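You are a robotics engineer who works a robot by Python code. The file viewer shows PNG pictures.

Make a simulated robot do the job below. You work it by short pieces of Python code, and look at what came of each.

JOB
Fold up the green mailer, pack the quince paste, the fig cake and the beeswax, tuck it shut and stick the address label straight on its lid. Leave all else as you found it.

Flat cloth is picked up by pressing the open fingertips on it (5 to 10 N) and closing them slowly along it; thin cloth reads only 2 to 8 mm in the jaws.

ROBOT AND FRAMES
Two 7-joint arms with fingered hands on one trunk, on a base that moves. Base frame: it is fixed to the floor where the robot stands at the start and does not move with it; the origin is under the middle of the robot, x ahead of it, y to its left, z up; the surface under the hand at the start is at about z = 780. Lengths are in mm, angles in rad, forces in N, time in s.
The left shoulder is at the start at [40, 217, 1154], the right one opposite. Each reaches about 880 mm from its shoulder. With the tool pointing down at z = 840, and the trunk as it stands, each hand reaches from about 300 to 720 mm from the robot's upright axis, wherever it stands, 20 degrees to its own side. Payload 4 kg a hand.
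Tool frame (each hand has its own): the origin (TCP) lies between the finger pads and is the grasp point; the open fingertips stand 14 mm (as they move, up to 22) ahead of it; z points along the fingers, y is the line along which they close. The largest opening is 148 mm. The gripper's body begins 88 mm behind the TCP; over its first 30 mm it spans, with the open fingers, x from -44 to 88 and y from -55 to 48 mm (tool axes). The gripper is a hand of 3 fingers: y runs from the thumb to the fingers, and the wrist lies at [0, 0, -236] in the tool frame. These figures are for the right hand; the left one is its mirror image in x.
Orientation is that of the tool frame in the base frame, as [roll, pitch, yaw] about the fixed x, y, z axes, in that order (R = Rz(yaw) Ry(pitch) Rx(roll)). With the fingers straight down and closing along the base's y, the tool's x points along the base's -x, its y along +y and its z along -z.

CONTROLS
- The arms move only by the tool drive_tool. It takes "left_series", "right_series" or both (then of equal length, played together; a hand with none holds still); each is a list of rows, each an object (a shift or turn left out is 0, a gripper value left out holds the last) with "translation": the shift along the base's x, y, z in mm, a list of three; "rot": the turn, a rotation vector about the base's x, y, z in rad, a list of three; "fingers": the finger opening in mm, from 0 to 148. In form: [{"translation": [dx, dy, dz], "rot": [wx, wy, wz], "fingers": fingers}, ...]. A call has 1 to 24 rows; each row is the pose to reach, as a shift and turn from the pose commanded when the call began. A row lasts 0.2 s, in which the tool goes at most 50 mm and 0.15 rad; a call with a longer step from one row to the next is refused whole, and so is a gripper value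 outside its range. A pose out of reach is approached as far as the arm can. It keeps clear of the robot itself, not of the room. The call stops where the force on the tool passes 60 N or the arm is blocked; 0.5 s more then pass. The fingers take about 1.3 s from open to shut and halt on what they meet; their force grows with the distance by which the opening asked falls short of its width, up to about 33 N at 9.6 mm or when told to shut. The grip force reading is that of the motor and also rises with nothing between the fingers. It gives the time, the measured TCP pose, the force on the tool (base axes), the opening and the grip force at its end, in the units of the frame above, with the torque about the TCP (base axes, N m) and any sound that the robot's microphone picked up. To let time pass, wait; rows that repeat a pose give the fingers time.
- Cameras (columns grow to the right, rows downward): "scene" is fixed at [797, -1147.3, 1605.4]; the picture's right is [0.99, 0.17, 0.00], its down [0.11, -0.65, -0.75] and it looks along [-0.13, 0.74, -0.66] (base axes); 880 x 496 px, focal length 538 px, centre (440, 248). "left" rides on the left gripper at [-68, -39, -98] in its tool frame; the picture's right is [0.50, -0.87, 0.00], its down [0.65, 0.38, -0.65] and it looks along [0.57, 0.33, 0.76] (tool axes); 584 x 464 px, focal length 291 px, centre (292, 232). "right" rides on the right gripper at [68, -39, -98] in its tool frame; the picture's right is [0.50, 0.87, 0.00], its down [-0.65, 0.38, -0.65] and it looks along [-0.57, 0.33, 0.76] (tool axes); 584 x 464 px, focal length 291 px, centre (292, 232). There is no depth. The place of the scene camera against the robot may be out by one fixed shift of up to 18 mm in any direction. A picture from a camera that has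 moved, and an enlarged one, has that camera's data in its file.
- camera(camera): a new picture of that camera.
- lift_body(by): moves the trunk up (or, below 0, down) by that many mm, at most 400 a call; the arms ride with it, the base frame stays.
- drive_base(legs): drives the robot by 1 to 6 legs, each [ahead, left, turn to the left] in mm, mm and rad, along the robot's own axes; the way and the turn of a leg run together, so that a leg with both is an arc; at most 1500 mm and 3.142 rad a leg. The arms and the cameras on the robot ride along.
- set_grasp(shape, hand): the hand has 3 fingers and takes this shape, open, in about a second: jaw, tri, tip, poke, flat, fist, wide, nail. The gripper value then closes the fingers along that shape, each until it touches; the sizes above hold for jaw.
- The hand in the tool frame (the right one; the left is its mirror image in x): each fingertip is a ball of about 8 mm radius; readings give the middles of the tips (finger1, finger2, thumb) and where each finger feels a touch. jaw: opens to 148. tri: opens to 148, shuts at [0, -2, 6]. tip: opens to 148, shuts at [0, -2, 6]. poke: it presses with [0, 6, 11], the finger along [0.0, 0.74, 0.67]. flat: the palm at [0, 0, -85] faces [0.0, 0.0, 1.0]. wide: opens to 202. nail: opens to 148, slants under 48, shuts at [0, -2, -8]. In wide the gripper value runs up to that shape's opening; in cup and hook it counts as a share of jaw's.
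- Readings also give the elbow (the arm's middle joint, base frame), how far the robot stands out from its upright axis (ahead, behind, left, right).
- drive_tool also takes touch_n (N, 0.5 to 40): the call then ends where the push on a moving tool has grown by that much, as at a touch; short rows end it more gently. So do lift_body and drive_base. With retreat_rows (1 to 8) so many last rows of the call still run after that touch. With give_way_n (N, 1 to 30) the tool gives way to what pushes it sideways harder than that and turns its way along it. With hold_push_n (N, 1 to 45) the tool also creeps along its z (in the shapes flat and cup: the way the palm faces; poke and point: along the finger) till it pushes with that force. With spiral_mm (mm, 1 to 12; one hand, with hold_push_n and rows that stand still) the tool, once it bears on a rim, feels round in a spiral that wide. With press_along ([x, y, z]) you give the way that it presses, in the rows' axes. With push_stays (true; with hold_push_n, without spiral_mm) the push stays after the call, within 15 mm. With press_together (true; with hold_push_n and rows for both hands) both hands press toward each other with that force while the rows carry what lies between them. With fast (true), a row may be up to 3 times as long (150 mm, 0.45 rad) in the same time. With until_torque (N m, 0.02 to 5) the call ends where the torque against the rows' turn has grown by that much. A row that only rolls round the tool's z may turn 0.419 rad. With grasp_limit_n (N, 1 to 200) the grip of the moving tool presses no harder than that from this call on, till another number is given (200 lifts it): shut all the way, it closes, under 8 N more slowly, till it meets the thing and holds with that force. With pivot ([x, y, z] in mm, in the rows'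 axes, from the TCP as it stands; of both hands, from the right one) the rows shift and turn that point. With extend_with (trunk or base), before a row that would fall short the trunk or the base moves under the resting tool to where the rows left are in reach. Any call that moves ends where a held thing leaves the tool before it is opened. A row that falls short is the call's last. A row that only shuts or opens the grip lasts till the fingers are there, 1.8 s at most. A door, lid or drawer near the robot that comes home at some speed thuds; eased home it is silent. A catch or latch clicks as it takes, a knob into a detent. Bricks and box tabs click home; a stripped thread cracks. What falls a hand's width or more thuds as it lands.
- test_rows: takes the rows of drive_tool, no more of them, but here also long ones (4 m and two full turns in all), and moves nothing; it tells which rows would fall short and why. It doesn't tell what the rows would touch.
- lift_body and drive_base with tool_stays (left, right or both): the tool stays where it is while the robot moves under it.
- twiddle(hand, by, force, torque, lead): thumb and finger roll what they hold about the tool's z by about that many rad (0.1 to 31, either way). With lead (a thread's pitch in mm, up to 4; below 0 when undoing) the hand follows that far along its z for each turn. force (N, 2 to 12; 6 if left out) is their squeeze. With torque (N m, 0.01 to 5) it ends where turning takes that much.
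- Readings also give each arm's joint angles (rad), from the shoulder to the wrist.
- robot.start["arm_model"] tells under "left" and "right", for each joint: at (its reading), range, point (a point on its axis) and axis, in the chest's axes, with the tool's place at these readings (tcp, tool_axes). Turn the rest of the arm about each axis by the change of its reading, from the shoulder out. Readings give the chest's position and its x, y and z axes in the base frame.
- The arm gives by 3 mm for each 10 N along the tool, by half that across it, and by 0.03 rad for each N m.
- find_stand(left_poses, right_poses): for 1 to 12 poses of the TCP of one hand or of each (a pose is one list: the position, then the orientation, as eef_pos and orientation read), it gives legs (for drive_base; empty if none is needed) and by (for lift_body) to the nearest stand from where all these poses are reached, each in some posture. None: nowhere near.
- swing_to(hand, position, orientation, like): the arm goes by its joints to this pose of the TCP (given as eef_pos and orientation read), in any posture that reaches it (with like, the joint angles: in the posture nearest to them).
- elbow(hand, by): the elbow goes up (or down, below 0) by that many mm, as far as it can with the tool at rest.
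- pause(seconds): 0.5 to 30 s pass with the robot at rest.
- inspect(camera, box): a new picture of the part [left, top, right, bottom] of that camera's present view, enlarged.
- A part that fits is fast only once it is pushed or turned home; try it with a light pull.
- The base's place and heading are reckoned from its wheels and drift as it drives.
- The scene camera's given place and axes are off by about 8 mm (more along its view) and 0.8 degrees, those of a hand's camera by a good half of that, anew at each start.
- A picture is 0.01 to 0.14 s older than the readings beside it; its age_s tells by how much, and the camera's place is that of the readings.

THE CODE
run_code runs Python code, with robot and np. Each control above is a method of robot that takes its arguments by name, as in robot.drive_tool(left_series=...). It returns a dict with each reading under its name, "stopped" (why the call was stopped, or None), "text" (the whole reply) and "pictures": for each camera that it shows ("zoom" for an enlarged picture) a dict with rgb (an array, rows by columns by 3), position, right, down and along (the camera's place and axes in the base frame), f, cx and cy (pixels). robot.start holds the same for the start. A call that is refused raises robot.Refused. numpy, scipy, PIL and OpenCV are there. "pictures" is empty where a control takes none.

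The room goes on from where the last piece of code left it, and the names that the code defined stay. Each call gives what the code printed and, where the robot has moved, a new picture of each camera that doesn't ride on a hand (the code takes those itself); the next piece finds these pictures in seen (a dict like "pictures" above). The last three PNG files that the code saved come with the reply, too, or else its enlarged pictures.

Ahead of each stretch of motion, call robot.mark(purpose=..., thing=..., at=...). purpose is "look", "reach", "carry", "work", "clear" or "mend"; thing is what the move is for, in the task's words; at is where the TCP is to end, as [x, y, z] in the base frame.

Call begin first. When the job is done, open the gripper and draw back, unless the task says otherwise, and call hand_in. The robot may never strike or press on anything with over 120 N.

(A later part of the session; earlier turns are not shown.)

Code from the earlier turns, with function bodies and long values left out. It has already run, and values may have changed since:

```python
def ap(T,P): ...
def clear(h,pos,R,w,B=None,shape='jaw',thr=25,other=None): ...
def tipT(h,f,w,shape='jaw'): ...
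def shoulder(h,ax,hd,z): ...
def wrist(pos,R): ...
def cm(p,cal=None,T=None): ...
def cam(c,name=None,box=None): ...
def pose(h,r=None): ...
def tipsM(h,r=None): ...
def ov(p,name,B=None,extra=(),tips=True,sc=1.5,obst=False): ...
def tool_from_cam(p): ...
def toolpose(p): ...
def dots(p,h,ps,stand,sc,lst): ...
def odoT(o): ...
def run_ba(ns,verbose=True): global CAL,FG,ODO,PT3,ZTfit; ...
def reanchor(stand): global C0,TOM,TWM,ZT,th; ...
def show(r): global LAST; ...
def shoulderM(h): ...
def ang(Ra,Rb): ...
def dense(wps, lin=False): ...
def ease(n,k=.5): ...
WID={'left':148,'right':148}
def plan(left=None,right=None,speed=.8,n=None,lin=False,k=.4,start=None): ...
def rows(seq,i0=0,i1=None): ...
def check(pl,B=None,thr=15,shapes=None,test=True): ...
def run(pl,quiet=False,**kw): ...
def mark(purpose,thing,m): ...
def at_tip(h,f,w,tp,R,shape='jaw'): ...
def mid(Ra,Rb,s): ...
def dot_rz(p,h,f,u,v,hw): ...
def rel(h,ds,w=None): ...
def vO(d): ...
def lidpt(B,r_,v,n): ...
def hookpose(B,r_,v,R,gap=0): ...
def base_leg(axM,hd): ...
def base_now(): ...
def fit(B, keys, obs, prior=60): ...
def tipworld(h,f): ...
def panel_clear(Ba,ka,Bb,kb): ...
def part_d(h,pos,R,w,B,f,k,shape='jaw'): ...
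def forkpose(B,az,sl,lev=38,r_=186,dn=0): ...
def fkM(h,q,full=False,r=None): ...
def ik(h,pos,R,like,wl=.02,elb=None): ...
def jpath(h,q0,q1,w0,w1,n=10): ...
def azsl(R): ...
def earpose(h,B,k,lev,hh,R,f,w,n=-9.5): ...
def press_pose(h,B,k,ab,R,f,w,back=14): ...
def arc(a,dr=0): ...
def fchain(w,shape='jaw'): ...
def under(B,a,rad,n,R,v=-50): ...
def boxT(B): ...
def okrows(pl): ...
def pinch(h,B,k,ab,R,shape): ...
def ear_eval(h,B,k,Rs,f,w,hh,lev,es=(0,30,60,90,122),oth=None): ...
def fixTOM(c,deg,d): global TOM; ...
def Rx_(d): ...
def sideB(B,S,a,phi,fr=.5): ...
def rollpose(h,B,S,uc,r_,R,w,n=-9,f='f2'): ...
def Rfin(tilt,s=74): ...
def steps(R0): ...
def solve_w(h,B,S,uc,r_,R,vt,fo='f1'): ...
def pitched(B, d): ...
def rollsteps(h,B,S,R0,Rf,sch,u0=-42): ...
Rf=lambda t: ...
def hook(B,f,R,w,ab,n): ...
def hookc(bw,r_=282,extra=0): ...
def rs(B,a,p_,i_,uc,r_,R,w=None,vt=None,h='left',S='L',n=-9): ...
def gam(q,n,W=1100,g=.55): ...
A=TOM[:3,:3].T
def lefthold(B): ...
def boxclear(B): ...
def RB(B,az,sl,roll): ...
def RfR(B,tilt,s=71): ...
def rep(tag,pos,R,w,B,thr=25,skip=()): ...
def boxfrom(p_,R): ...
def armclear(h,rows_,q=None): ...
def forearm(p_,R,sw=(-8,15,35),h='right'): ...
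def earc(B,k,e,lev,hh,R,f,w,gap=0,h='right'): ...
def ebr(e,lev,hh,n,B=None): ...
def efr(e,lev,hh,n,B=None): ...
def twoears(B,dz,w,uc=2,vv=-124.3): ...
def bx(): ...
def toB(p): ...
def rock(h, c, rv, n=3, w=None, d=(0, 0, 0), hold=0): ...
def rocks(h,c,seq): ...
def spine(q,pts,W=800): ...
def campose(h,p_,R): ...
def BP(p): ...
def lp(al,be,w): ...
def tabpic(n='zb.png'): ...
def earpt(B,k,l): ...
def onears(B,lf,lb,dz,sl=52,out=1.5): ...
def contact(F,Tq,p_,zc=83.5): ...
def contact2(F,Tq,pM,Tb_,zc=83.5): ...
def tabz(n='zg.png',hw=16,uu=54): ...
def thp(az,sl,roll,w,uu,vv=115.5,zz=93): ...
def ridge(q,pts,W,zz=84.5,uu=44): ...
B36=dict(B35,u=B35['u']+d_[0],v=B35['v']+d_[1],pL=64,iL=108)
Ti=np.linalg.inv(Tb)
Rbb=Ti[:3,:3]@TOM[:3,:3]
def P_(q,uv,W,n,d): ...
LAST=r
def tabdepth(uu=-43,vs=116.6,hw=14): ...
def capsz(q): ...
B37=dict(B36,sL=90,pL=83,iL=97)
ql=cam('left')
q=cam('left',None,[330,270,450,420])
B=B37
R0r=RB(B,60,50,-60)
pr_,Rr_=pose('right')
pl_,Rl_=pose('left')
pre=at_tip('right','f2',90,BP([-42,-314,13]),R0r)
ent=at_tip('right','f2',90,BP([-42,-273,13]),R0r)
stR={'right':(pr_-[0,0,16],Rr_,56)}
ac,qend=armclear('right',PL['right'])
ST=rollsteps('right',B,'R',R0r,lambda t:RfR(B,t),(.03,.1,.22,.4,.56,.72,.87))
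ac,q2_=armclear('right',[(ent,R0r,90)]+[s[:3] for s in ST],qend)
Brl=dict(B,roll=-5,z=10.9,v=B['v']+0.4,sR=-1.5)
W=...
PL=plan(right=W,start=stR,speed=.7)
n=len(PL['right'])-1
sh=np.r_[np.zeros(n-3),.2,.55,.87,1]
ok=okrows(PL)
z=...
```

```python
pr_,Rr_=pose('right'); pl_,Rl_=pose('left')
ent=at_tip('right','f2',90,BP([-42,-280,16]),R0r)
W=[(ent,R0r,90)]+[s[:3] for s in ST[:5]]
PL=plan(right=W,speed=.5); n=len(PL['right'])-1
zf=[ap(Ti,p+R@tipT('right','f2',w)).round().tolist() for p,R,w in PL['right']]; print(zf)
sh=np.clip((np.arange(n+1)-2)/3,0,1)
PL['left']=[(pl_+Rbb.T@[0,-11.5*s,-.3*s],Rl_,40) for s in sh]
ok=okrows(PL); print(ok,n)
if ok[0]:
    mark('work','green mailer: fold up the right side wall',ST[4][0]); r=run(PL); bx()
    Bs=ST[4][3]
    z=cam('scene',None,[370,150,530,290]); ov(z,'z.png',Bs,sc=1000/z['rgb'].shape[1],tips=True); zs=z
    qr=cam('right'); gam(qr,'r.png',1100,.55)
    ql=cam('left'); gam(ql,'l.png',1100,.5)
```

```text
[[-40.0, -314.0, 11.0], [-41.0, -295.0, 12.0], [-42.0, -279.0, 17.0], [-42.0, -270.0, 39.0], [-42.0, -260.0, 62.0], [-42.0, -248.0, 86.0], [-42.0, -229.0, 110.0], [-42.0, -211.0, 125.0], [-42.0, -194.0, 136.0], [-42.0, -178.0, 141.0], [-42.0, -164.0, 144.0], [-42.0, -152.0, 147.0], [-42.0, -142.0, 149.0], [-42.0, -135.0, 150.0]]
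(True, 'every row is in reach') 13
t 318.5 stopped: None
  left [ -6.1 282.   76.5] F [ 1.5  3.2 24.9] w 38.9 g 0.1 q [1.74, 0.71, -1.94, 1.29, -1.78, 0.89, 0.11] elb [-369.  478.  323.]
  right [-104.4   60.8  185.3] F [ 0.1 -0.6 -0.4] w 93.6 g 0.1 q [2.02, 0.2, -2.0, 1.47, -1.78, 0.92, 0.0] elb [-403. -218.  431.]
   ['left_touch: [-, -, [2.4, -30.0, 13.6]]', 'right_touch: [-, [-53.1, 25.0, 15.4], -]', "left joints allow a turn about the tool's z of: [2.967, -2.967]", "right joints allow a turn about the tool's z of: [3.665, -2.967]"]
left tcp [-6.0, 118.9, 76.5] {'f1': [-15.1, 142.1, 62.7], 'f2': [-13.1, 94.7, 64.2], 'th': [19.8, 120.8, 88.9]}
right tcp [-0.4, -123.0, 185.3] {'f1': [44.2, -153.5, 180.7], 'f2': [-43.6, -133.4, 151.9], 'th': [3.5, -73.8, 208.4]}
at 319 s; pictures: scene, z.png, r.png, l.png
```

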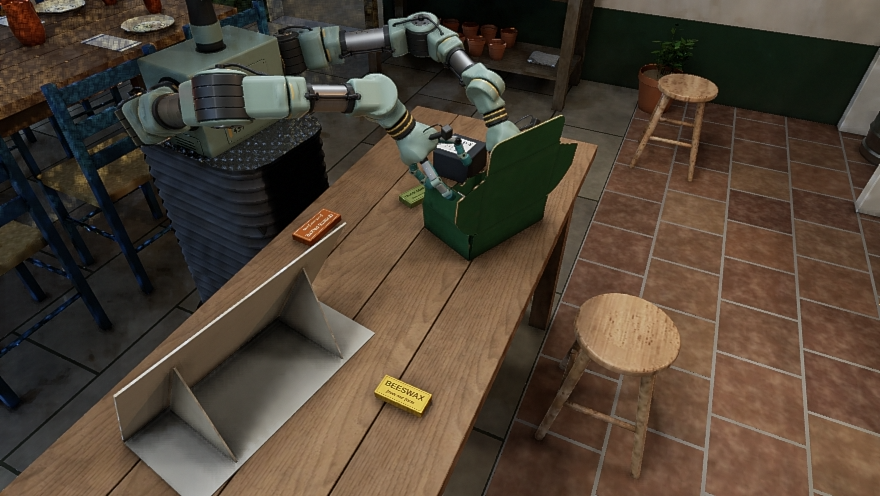

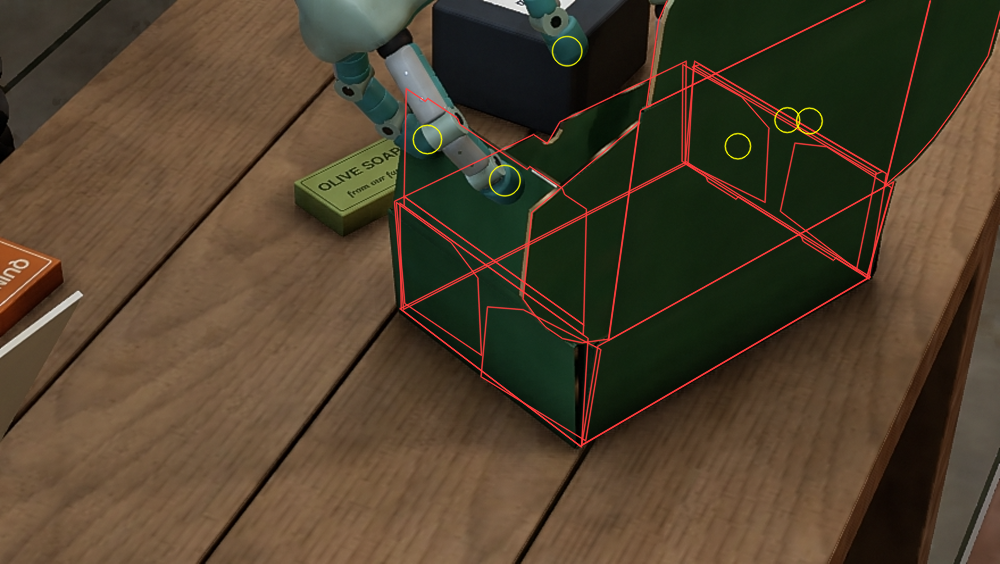

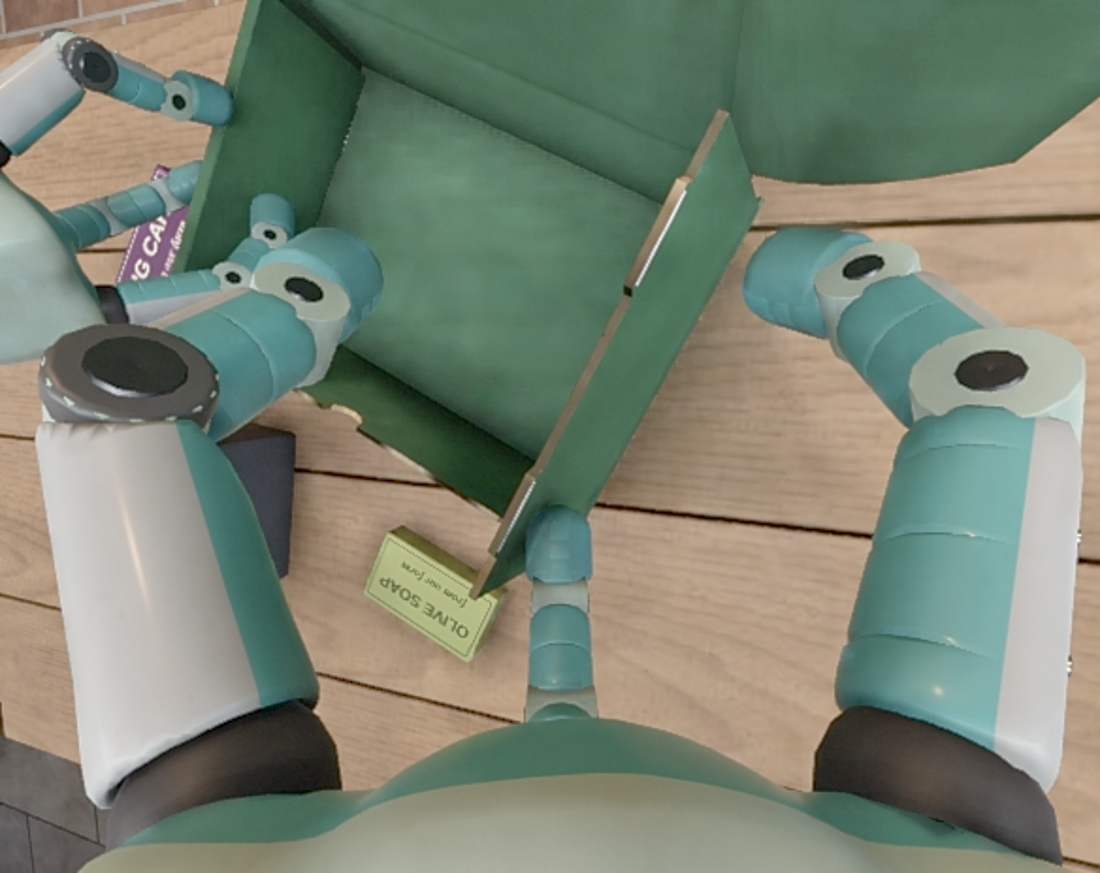

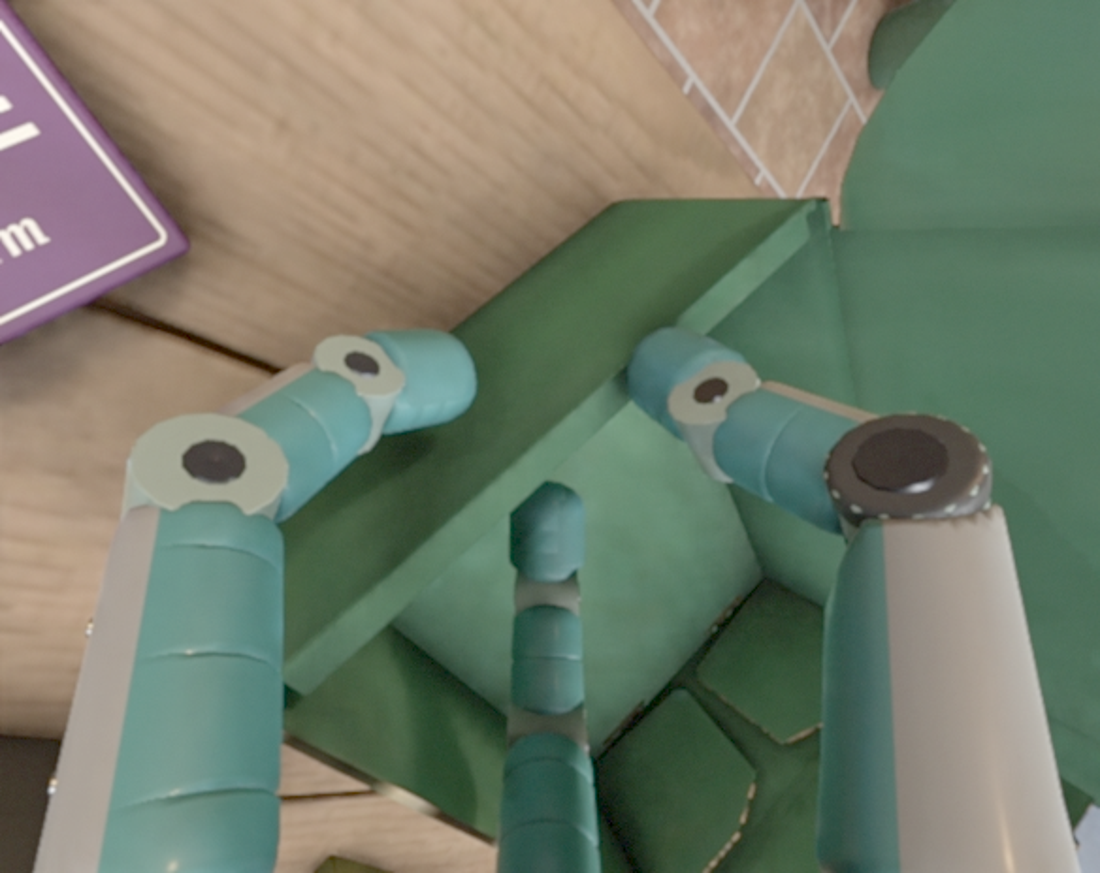

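```python
PL=plan(right=[s[:3] for s in ST[5:10]],speed=.45); ok=okrows(PL); print(ok,len(PL['right']))
if ok[0]:
    mark('work','green mailer: roll the right inner panel over',ST[9][0]); r=run(PL); bx()
    Bs=ST[9][3]
    z=cam('scene',None,[400,170,500,270]); gam(z,'z.png',900,.6); zs=z
    qr=cam('right'); ov(qr,'r.png',Bs,sc=2,tips=False)
    ql=cam('left',None,[290,280,470,460]); gam(ql,'l.png',1000,.45)
```

```text
(True, 'every row is in reach') 17
t 322.3 stopped: None
  left [ -6.1 281.8  76.2] F [-0.2  3.3 26. ] w 40.0 g 0.1 q [1.74, 0.71, -1.94, 1.29, -1.78, 0.89, 0.11] elb [-369.  478.  323.]
  right [-92.3  89.4  85.7] F [0.3 0.2 1.7] w 82.8 g 0.0 q [1.84, -0.01, -2.01, 1.17, -1.77, 1.1, 0.78] elb [-370. -150.  368.]
   ['left_touch: [-, -, [2.1, -29.1, 14.5]]', 'right_touch: [-, [-41.1, 28.2, 14.8], -]', "right joints allow a turn about the tool's z of: [2.269, -3.665]"]
left tcp [-5.9, 118.7, 76.2] {'f1': [-15.0, 142.0, 62.4], 'f2': [-13.0, 94.6, 63.9], 'th': [19.9, 120.7, 88.6]}
right tcp [-1.6, -92.0, 85.7] {'f1': [0.6, -137.5, 64.8], 'f2': [-38.2, -62.1, 75.1], 'th': [41.3, -70.6, 101.6]}
at 322 s; pictures: scene, z.png, r.png, l.png
```

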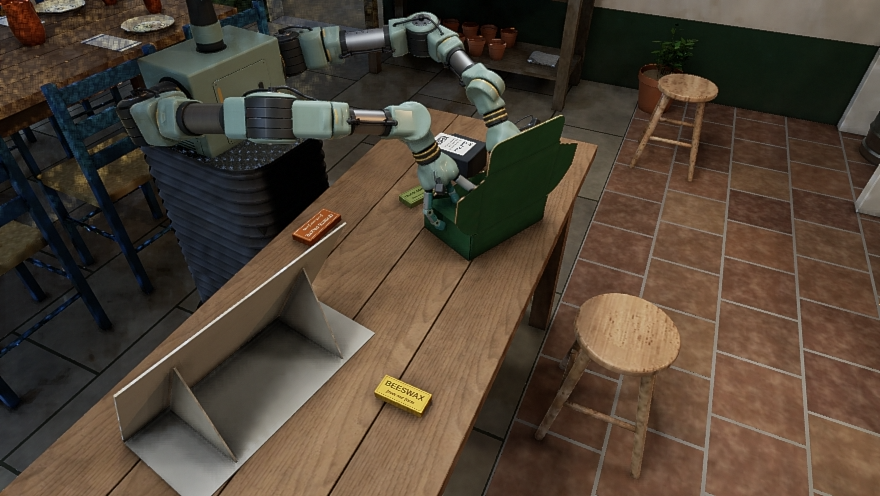

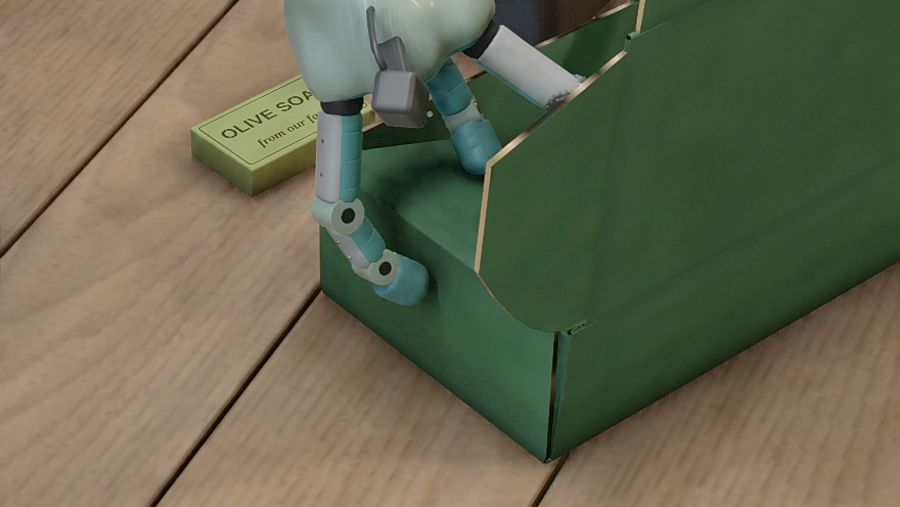

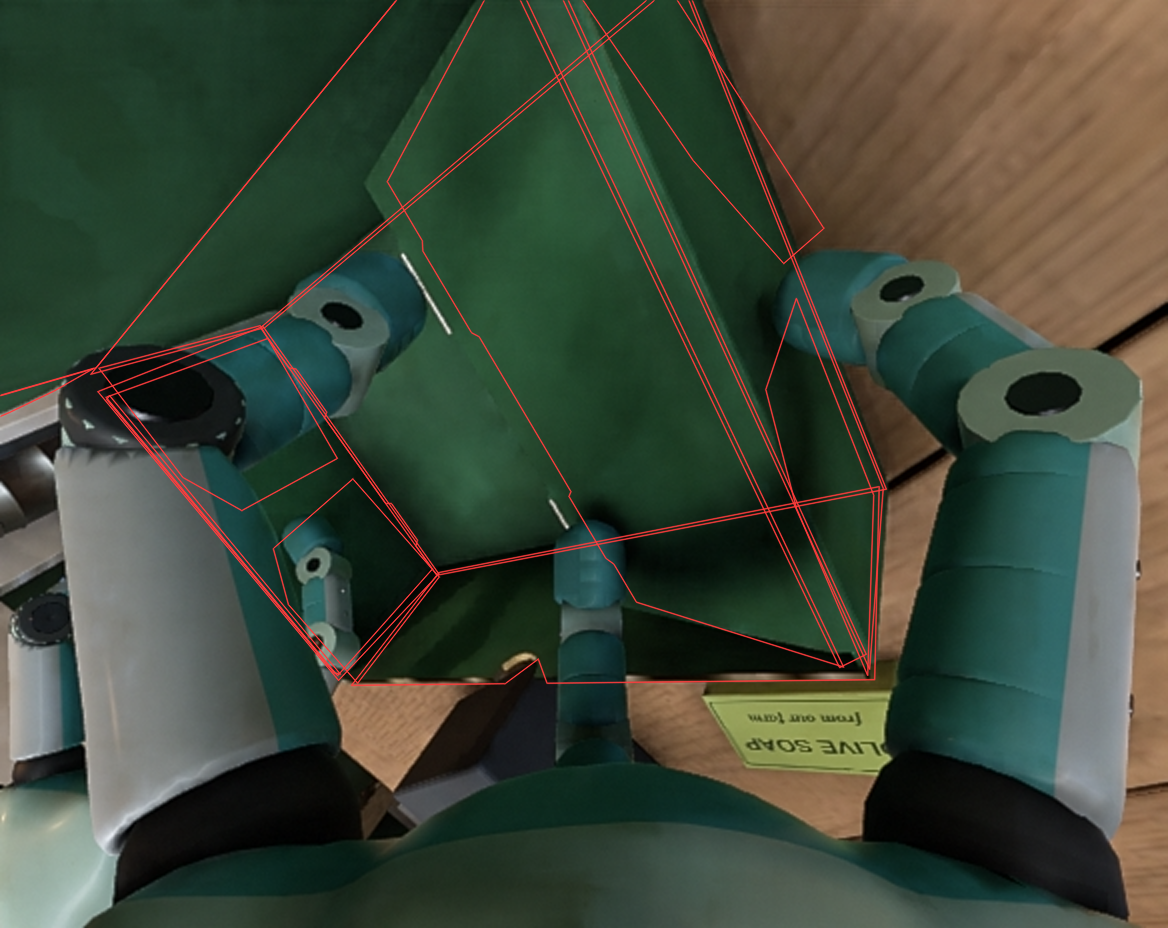

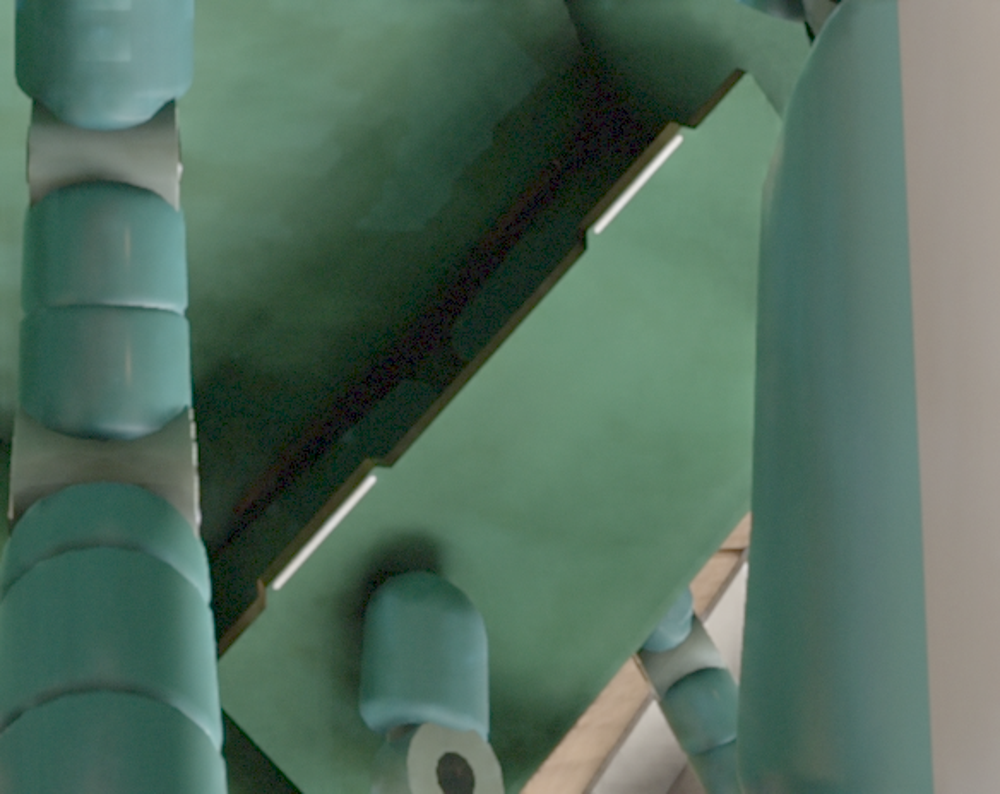

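```python
fin=(ST[13][0]+Rbb.T@[0,-5,0],ST[13][1],0)
PL=plan(right=[s[:3] for s in ST[10:13]]+[(ST[13][0]+Rbb.T@[0,-3,0],ST[13][1],14)],speed=.33,k=.3)
PL['right']+= [fin]*6
for p,R,w in PL['right']: print(ap(Ti,p).round(),round(w),ap(Ti,p+R@tipT('right','f2',w)).round(),ap(Ti,p+R@tipT('right','f1',w)).round())
ok=okrows(PL); print(ok,len(PL['right']))
if ok[0]:
    mark('work','green mailer: squeeze the right wall till its tabs click',fin[0]); r=run(PL,grasp_limit_n=200); bx()
    qr=cam('right'); gam(qr,'r.png',1100,.5)
    ql=cam('left',None,[290,280,470,460]); gam(ql,'l.png',1000,.4)
```

```text
[ -2. -92.  86.] 85 [-41. -62.  75.] [   0. -138.   65.]
[ -2. -93.  79.] 80 [-39. -64.  67.] [   0. -137.   60.]
[ -1. -94.  71.] 74 [-36. -67.  59.] [   1. -136.   55.]
[ -1. -96.  64.] 67 [-33. -72.  50.] [   1. -135.   50.]
[ -2. -99.  57.] 58 [-30. -78.  43.] [   0. -135.   46.]
[  -3. -103.   50.] 48 [-27. -85.  36.] [  -1. -134.   41.]
[  -4. -108.   43.] 36 [-23. -95.  30.] [  -2. -134.   36.]
[  -6. -117.   38.] 14 [ -16. -110.   28.] [  -4. -132.   32.]
[  -6. -119.   38.] 0 [ -11. -115.   30.] [  -4. -127.   32.]
[  -6. -119.   38.] 0 [ -11. -115.   30.] [  -4. -127.   32.]
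[  -6. -119.   38.] 0 [ -11. -115.   30.] [  -4. -127.   32.]
[  -6. -119.   38.] 0 [ -11. -115.   30.] [  -4. -127.   32.]
[  -6. -119.   38.] 0 [ -11. -115.   30.] [  -4. -127.   32.]
[  -6. -119.   38.] 0 [ -11. -115.   30.] [  -4. -127.   32.]
(True, 'every row is in reach') 14
t 325.4 stopped: None
  left [ -6.5 281.6  76.2] F [ 3.9 -0.1 24.6] w 39.6 g 0.1 q [1.74, 0.71, -1.94, 1.29, -1.78, 0.89, 0.11] elb [-366.  476.  323.]
  right [-102.6   72.9   47.2] F [ 5.5 10.7 18.9] w 28.6 g 33.6 q [1.81, -0.18, -2.16, 0.97, -1.74, 1.34, 0.54] elb [-371.  -85.  350.]
   ['left_mean force: [3.44, -0.56, 24.61]', 'left_touch: [-, -, [1.2, -30.0, 14.2]]', 'right_mean force: [9.45, 8.38, 19.69]', 'right_touch: [[15.5, 5.0, 3.7], [-2.5, -8.2, 3.7], -]', "right joints allow a turn about the tool's z of: [2.443, -3.491]"]
left tcp [-6.1, 118.4, 76.2] {'f1': [-15.2, 141.7, 62.4], 'f2': [-13.3, 94.2, 63.8], 'th': [19.7, 120.3, 88.6]}
right tcp [-3.9, -111.3, 47.2] {'f1': [1.5, -132.0, 44.9], 'f2': [-3.5, -103.0, 50.8], 'th': [7.6, -104.2, 51.0]}
at 325 s; pictures: scene, r.png, l.png
```

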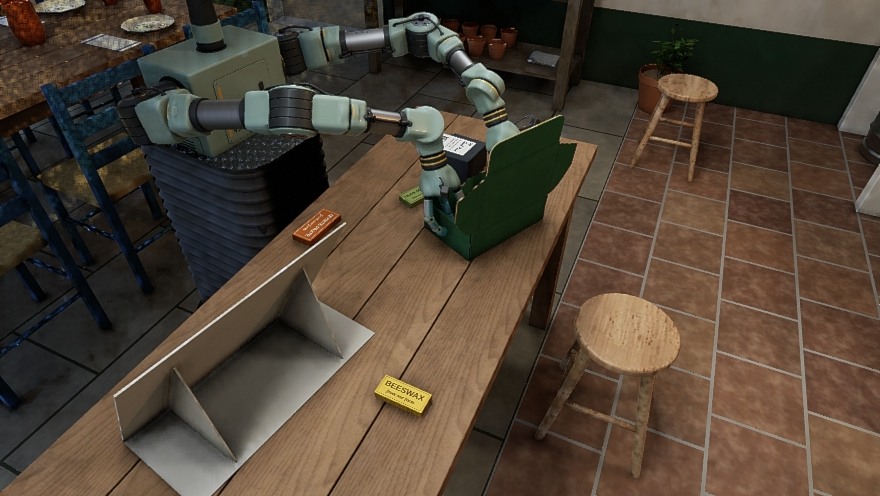

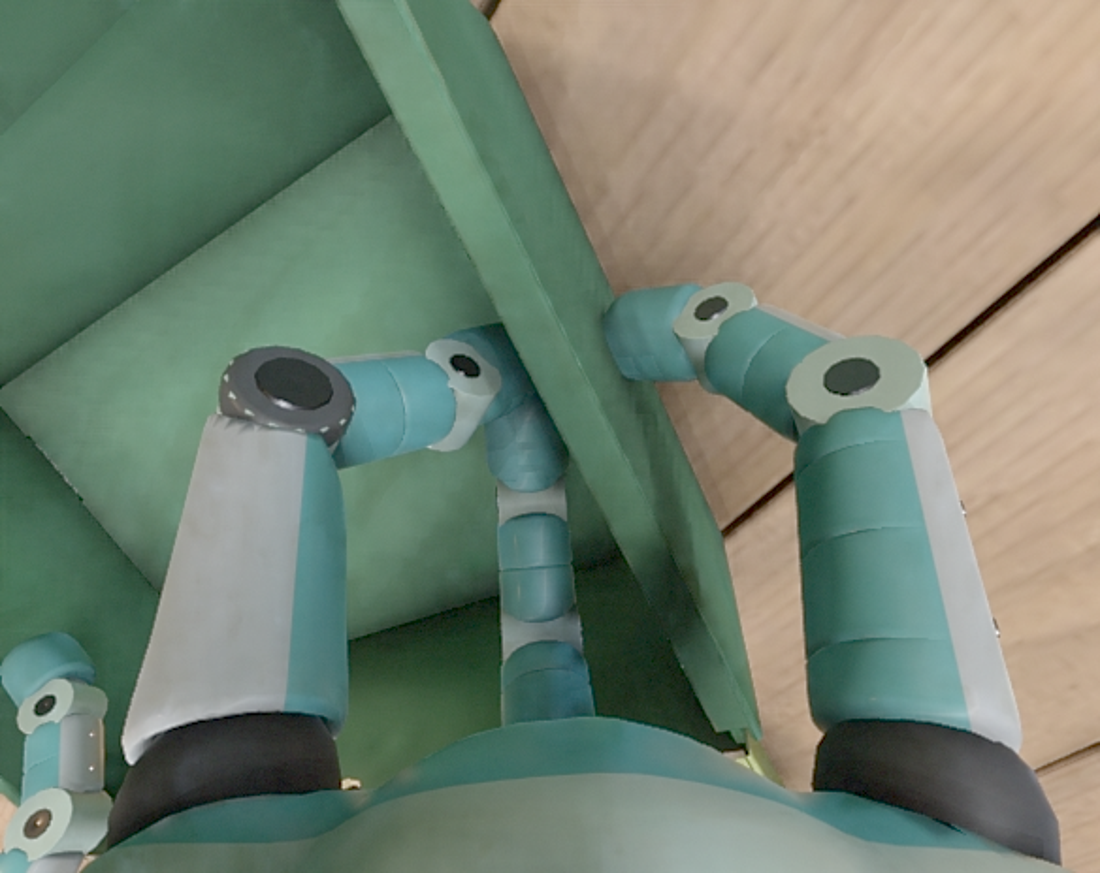

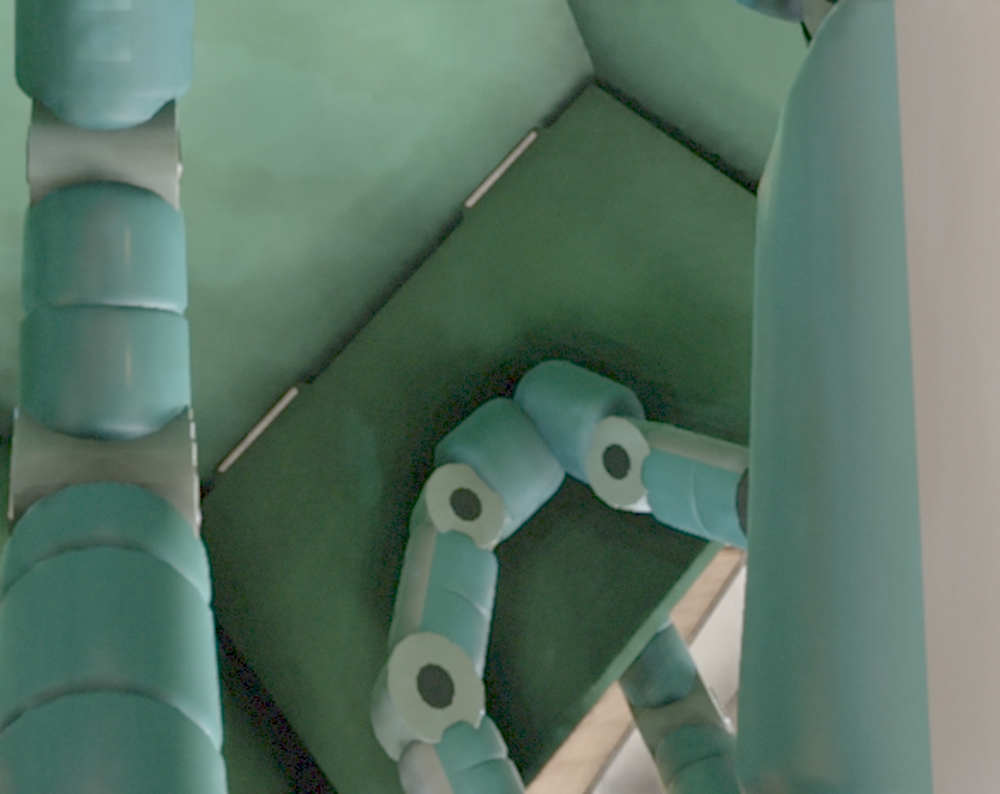

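```python
pr_,Rr_=pose('right')
mark('work','green mailer: squeeze the right wall till its tabs click',pr_+Rbb.T@[0,-8,1])
r=robot.drive_tool(right_series=rel('right',[[0,0,5],[0,0,10],[0,0,10],[0,0,10],[0,0,10]],0)); show(r); bx()
qr=cam('right'); gam(qr,'r.png',1100,.5)
ql=cam('left',None,[310,280,430,400]); gam(ql,'l.png',1000,.4)
```

```text
t 326.7 stopped: None
  left [ -5.6 280.8  76.9] F [ 3.  -0.3 26.2] w 39.6 g 0.0 q [1.75, 0.71, -1.94, 1.3, -1.78, 0.89, 0.11] elb [-366.  478.  323.]
  right [-105.1   69.5   48.3] F [4.6 7.8 2.5] w 27.7 g 33.2 q [1.81, -0.18, -2.16, 0.97, -1.73, 1.35, 0.53] elb [-373.  -86.  353.]
   ['left_mean force: [2.15, -0.82, 26.44]', 'left_touch: [-, -, [1.7, -27.0, 13.7]]', 'right_mean force: [7.11, 6.49, 2.79]', 'right_touch: [[15.1, 4.6, 4.3], -, -]', "right joints allow a turn about the tool's z of: [2.443, -3.491]"]
left tcp [-5.0, 118.0, 76.9] {'f1': [-14.0, 141.3, 63.0], 'f2': [-12.3, 93.9, 64.6], 'th': [20.5, 119.3, 87.9]}
right tcp [-4.7, -115.5, 48.3] {'f1': [-1.0, -134.1, 46.2], 'f2': [-4.2, -107.2, 51.8], 'th': [7.0, -109.1, 51.2]}
at 327 s; pictures: scene, r.png, l.png
```

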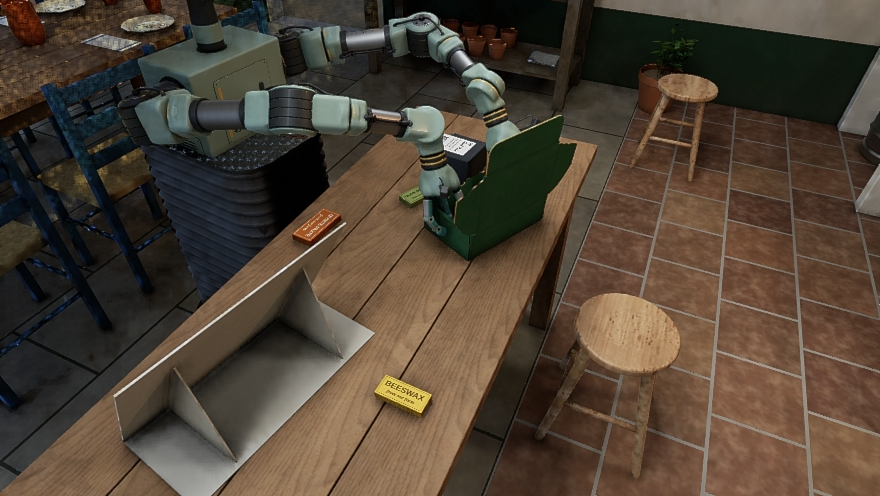

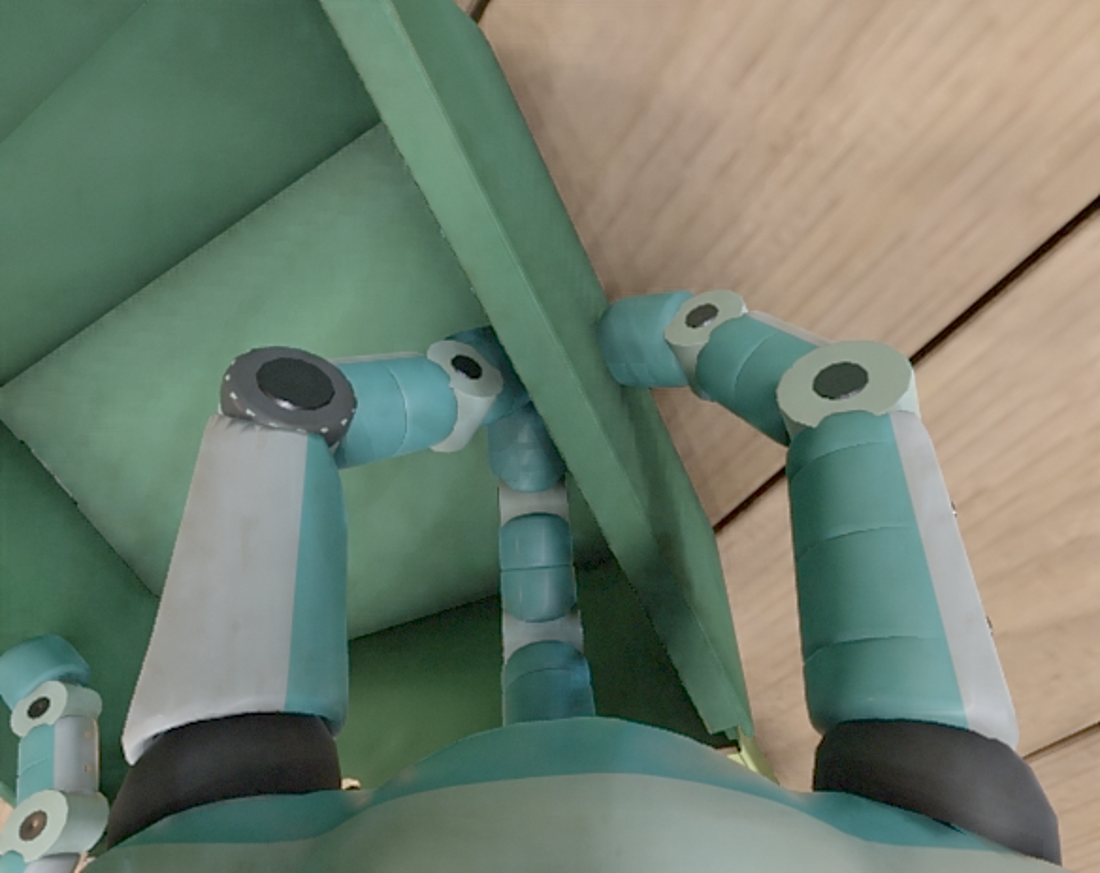

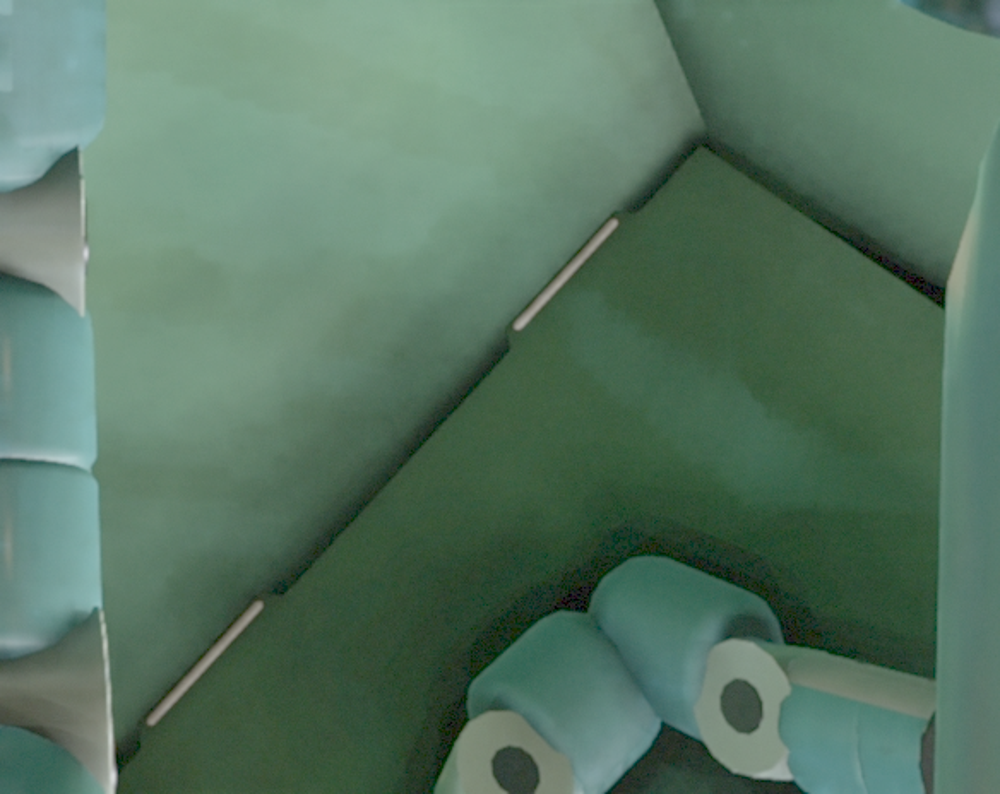

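```python
qlz=ql
for nm,uv in (('rear tab r',(615,222)),('rear tab f',(518,328)),('front tab r',(260,605)),('front tab f',(152,722))): print(nm,P_(qlz,uv,1000,[0,0,1],4.3).round(1))
print('back floor line',P_(qlz,(655,0),1000,[0,0,1],2.85).round(1),P_(qlz,(702,125),1000,[0,0,1],2.85).round(1))
qa=cam('right',None,[350,350,420,420]); gam(qa,'a.png',800,.4)
qb_=cam('right',None,[0,200,70,280]); gam(qb_,'b.png',800,.4)
print(Rbb@np.array(LAST['right_mean force']), Rbb@np.array(LAST['left_mean force']), LAST['right_ft_torque'])
```

```text
rear tab r [  54.9 -102.1    4.3]
rear tab f [  30.7 -102.3    4.3]
front tab r [ -29.9 -101.8    4.3]
front tab f [ -53.9 -101.8    4.3]
back floor line [ 79.6 -69.2   2.8] [  78.3 -104.1    2.8]
[1.2 9.6 2.8] [ 2.2  0.8 26.4] [0.08, -0.09, 0.25]
at 327 s; pictures: a.png, b.png
```

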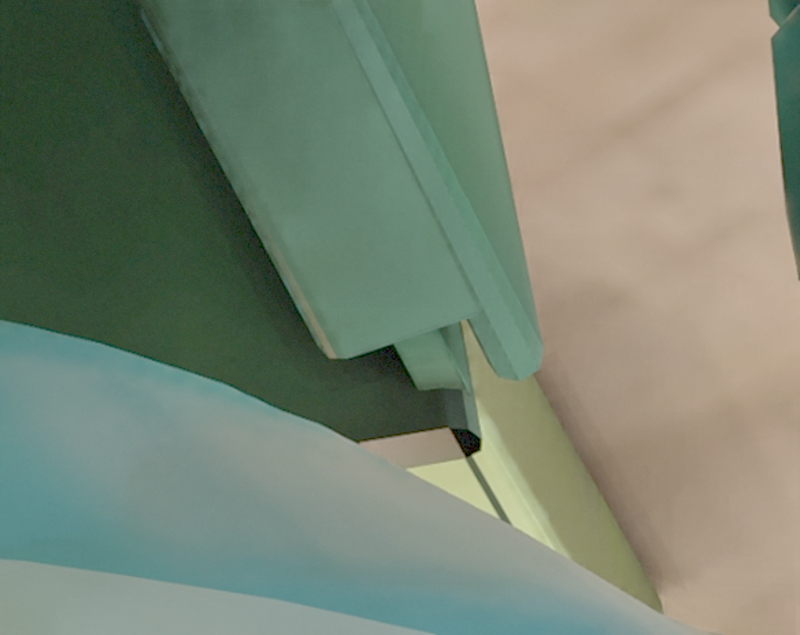

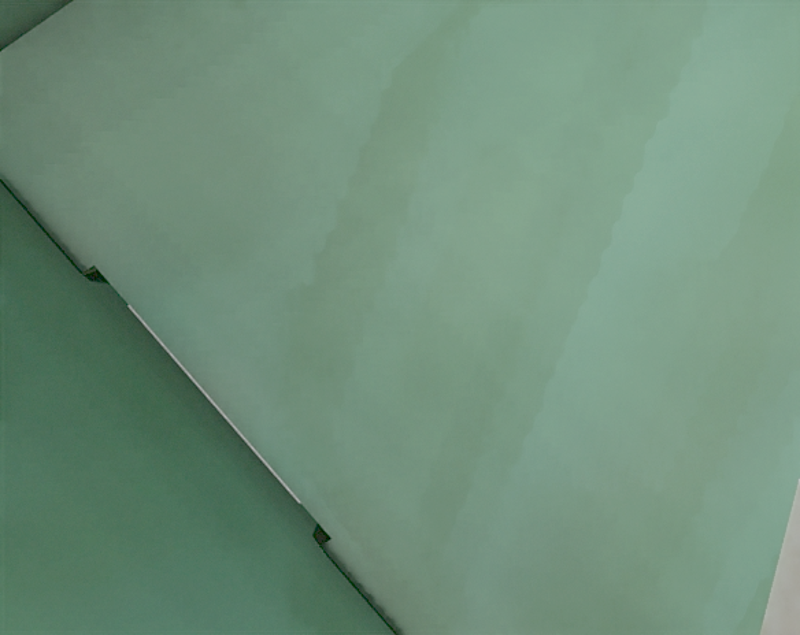

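```python
Rf0=ST[13][1]
Bq=dict(B,v=B['v']-1.8,u=B['u']-.9,sR=90,pR=84,iR=86,eBR=90,eFR=90)
seq=[((-5,-114,47),36),((-5,-112,41),38),((-5,-112,32),37),((-5,-112.5,27),35),((-5,-114,27),26),((-5,-116.5,28),12),((-5,-117.5,29.5),0)]+[((-5,-117.5,30.5),0)]*5
for t_,w in seq[:7]: print(t_,w,clear('right',BP(t_),Rf0,w,Bq,thr=8)[:6])
c0=BP([-6,-119,48])
ser=[dict(translation=(A@(BP(t_)-c0)).tolist(),fingers=w) for t_,w in seq]
print(robot.test_rows(right_series=ser)['text'][:80])
```

```text
(-5, -114, 47) 36 [(-1, 'f2tip', 'iR'), (1, 'thtip', 'iR'), (4, 'f1tip', 'sR'), (8, 'f1tip', 'eFR')]
(-5, -112, 41) 38 [(0, 'f2tip', 'iR'), (3, 'f1tip', 'sR'), (3, 'thtip', 'iR'), (7, 'f1tip', 'eFR')]
(-5, -112, 32) 37 [(-2, 'f2tip', 'iR'), (1, 'thtip', 'iR'), (2, 'f1tip', 'sR'), (6, 'f1tip', 'eFR'), (7, 'f2tip', 'base')]
(-5, -112.5, 27) 35 [(-3, 'f2tip', 'iR'), (-1, 'thtip', 'iR'), (2, 'f1tip', 'sR'), (2, 'f2tip', 'base'), (5, 'f1tip', 'eFR'), (5, 'f2tip', 'table')]
(-5, -114, 27) 26 [(-7, 'f2tip', 'iR'), (-5, 'thtip', 'iR'), (-1, 'f1tip', 'sR'), (2, 'f1tip', 'eFR'), (4, 'f2tip', 'base'), (5, 'f1tip', 'eBR')]
(-5, -116.5, 28) 12 [(-10, 'f2', 'iR'), (-10, 'thtip', 'iR'), (-6, 'f1tip', 'sR'), (-2, 'f1tip', 'eFR'), (3, 'f1tip', 'eBR'), (3, 'f2tip', 'eFR')]
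(-5, -117.5, 29.5) 0 [(-11, 'f2', 'iR'), (-10, 'f1tip', 'sR'), (-10, 'th', 'iR'), (-5, 'f1tip', 'eFR'), (-1, 'f2tip', 'eFR'), (0, 'thtip', 'eBR')]
every row is in reach
right fingertips at the last pose, as now bent (base frame
at 327 s; pictures: scene
```

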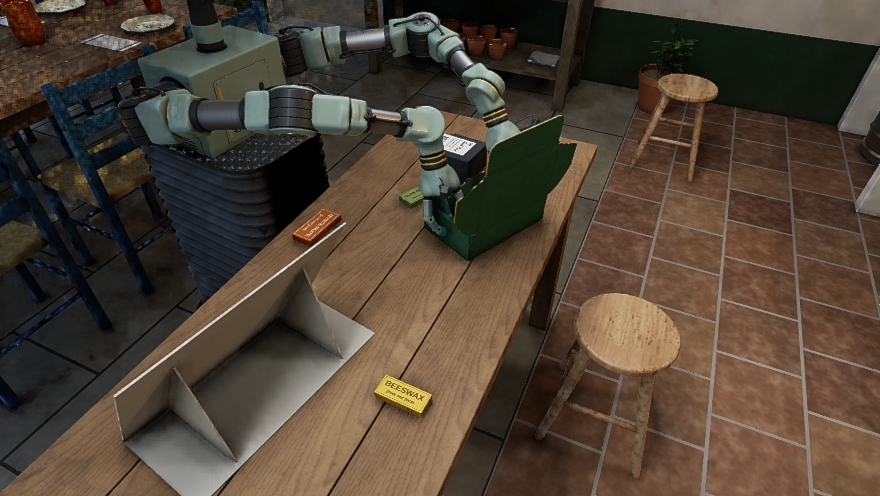

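```python
seq=[((-5,-113,47),44),((-5,-111.5,42),47),((-5,-111,33),47),((-5,-111,28.5),45),((-5,-112,28),34),((-5,-115,28),16),((-5,-117,28.5),0)]+[((-5,-117.5,29.5),0)]*6
ser=[dict(translation=(A@(BP(t_)-c0)).tolist(),fingers=w) for t_,w in seq]
mark('mend','green mailer: squeeze the right wall lower down',BP(seq[-1][0]))
r=robot.drive_tool(right_series=ser); WID['right']=0; show(r); bx()
print(Rbb@np.array(LAST['right_mean force']))
qr=cam('right'); gam(qr,'r.png',1100,.5)
qlz=cam('left',None,[310,280,430,400]); gam(qlz,'l.png',1000,.4)
```

```text
t 330.0 stopped: None
  left [ -8.2 279.9  76.6] F [ 0.3  0.8 25. ] w 39.6 g 0.0 q [1.75, 0.71, -1.94, 1.29, -1.78, 0.89, 0.11] elb [-366.  480.  321.]
  right [-106.3   63.9   27.3] F [-3.5 -4.2 -0.3] w 22.5 g 33.5 q [1.76, -0.17, -2.14, 0.96, -1.79, 1.37, 0.54] elb [-369.  -88.  333.]
   ['left_mean force: [-0.3, -0.34, 25.57]', 'left_touch: [-, -, [0.4, -28.8, 12.6]]', 'right_mean force: [0.56, 2.66, 1.16]', 'right_touch: [[8.9, 5.2, 2.5], -, -]', "right joints allow a turn about the tool's z of: [2.443, -3.491]"]
left tcp [-6.9, 116.1, 76.6] {'f1': [-16.0, 139.5, 62.8], 'f2': [-14.2, 92.0, 64.2], 'th': [18.6, 117.5, 87.5]}
right tcp [-3.4, -121.1, 27.3] {'f1': [-2.3, -135.9, 25.5], 'f2': [-1.2, -117.2, 25.9], 'th': [7.1, -115.3, 30.8]}
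[-1.3  2.4  1.2]
at 330 s; pictures: scene, r.png, l.png
```

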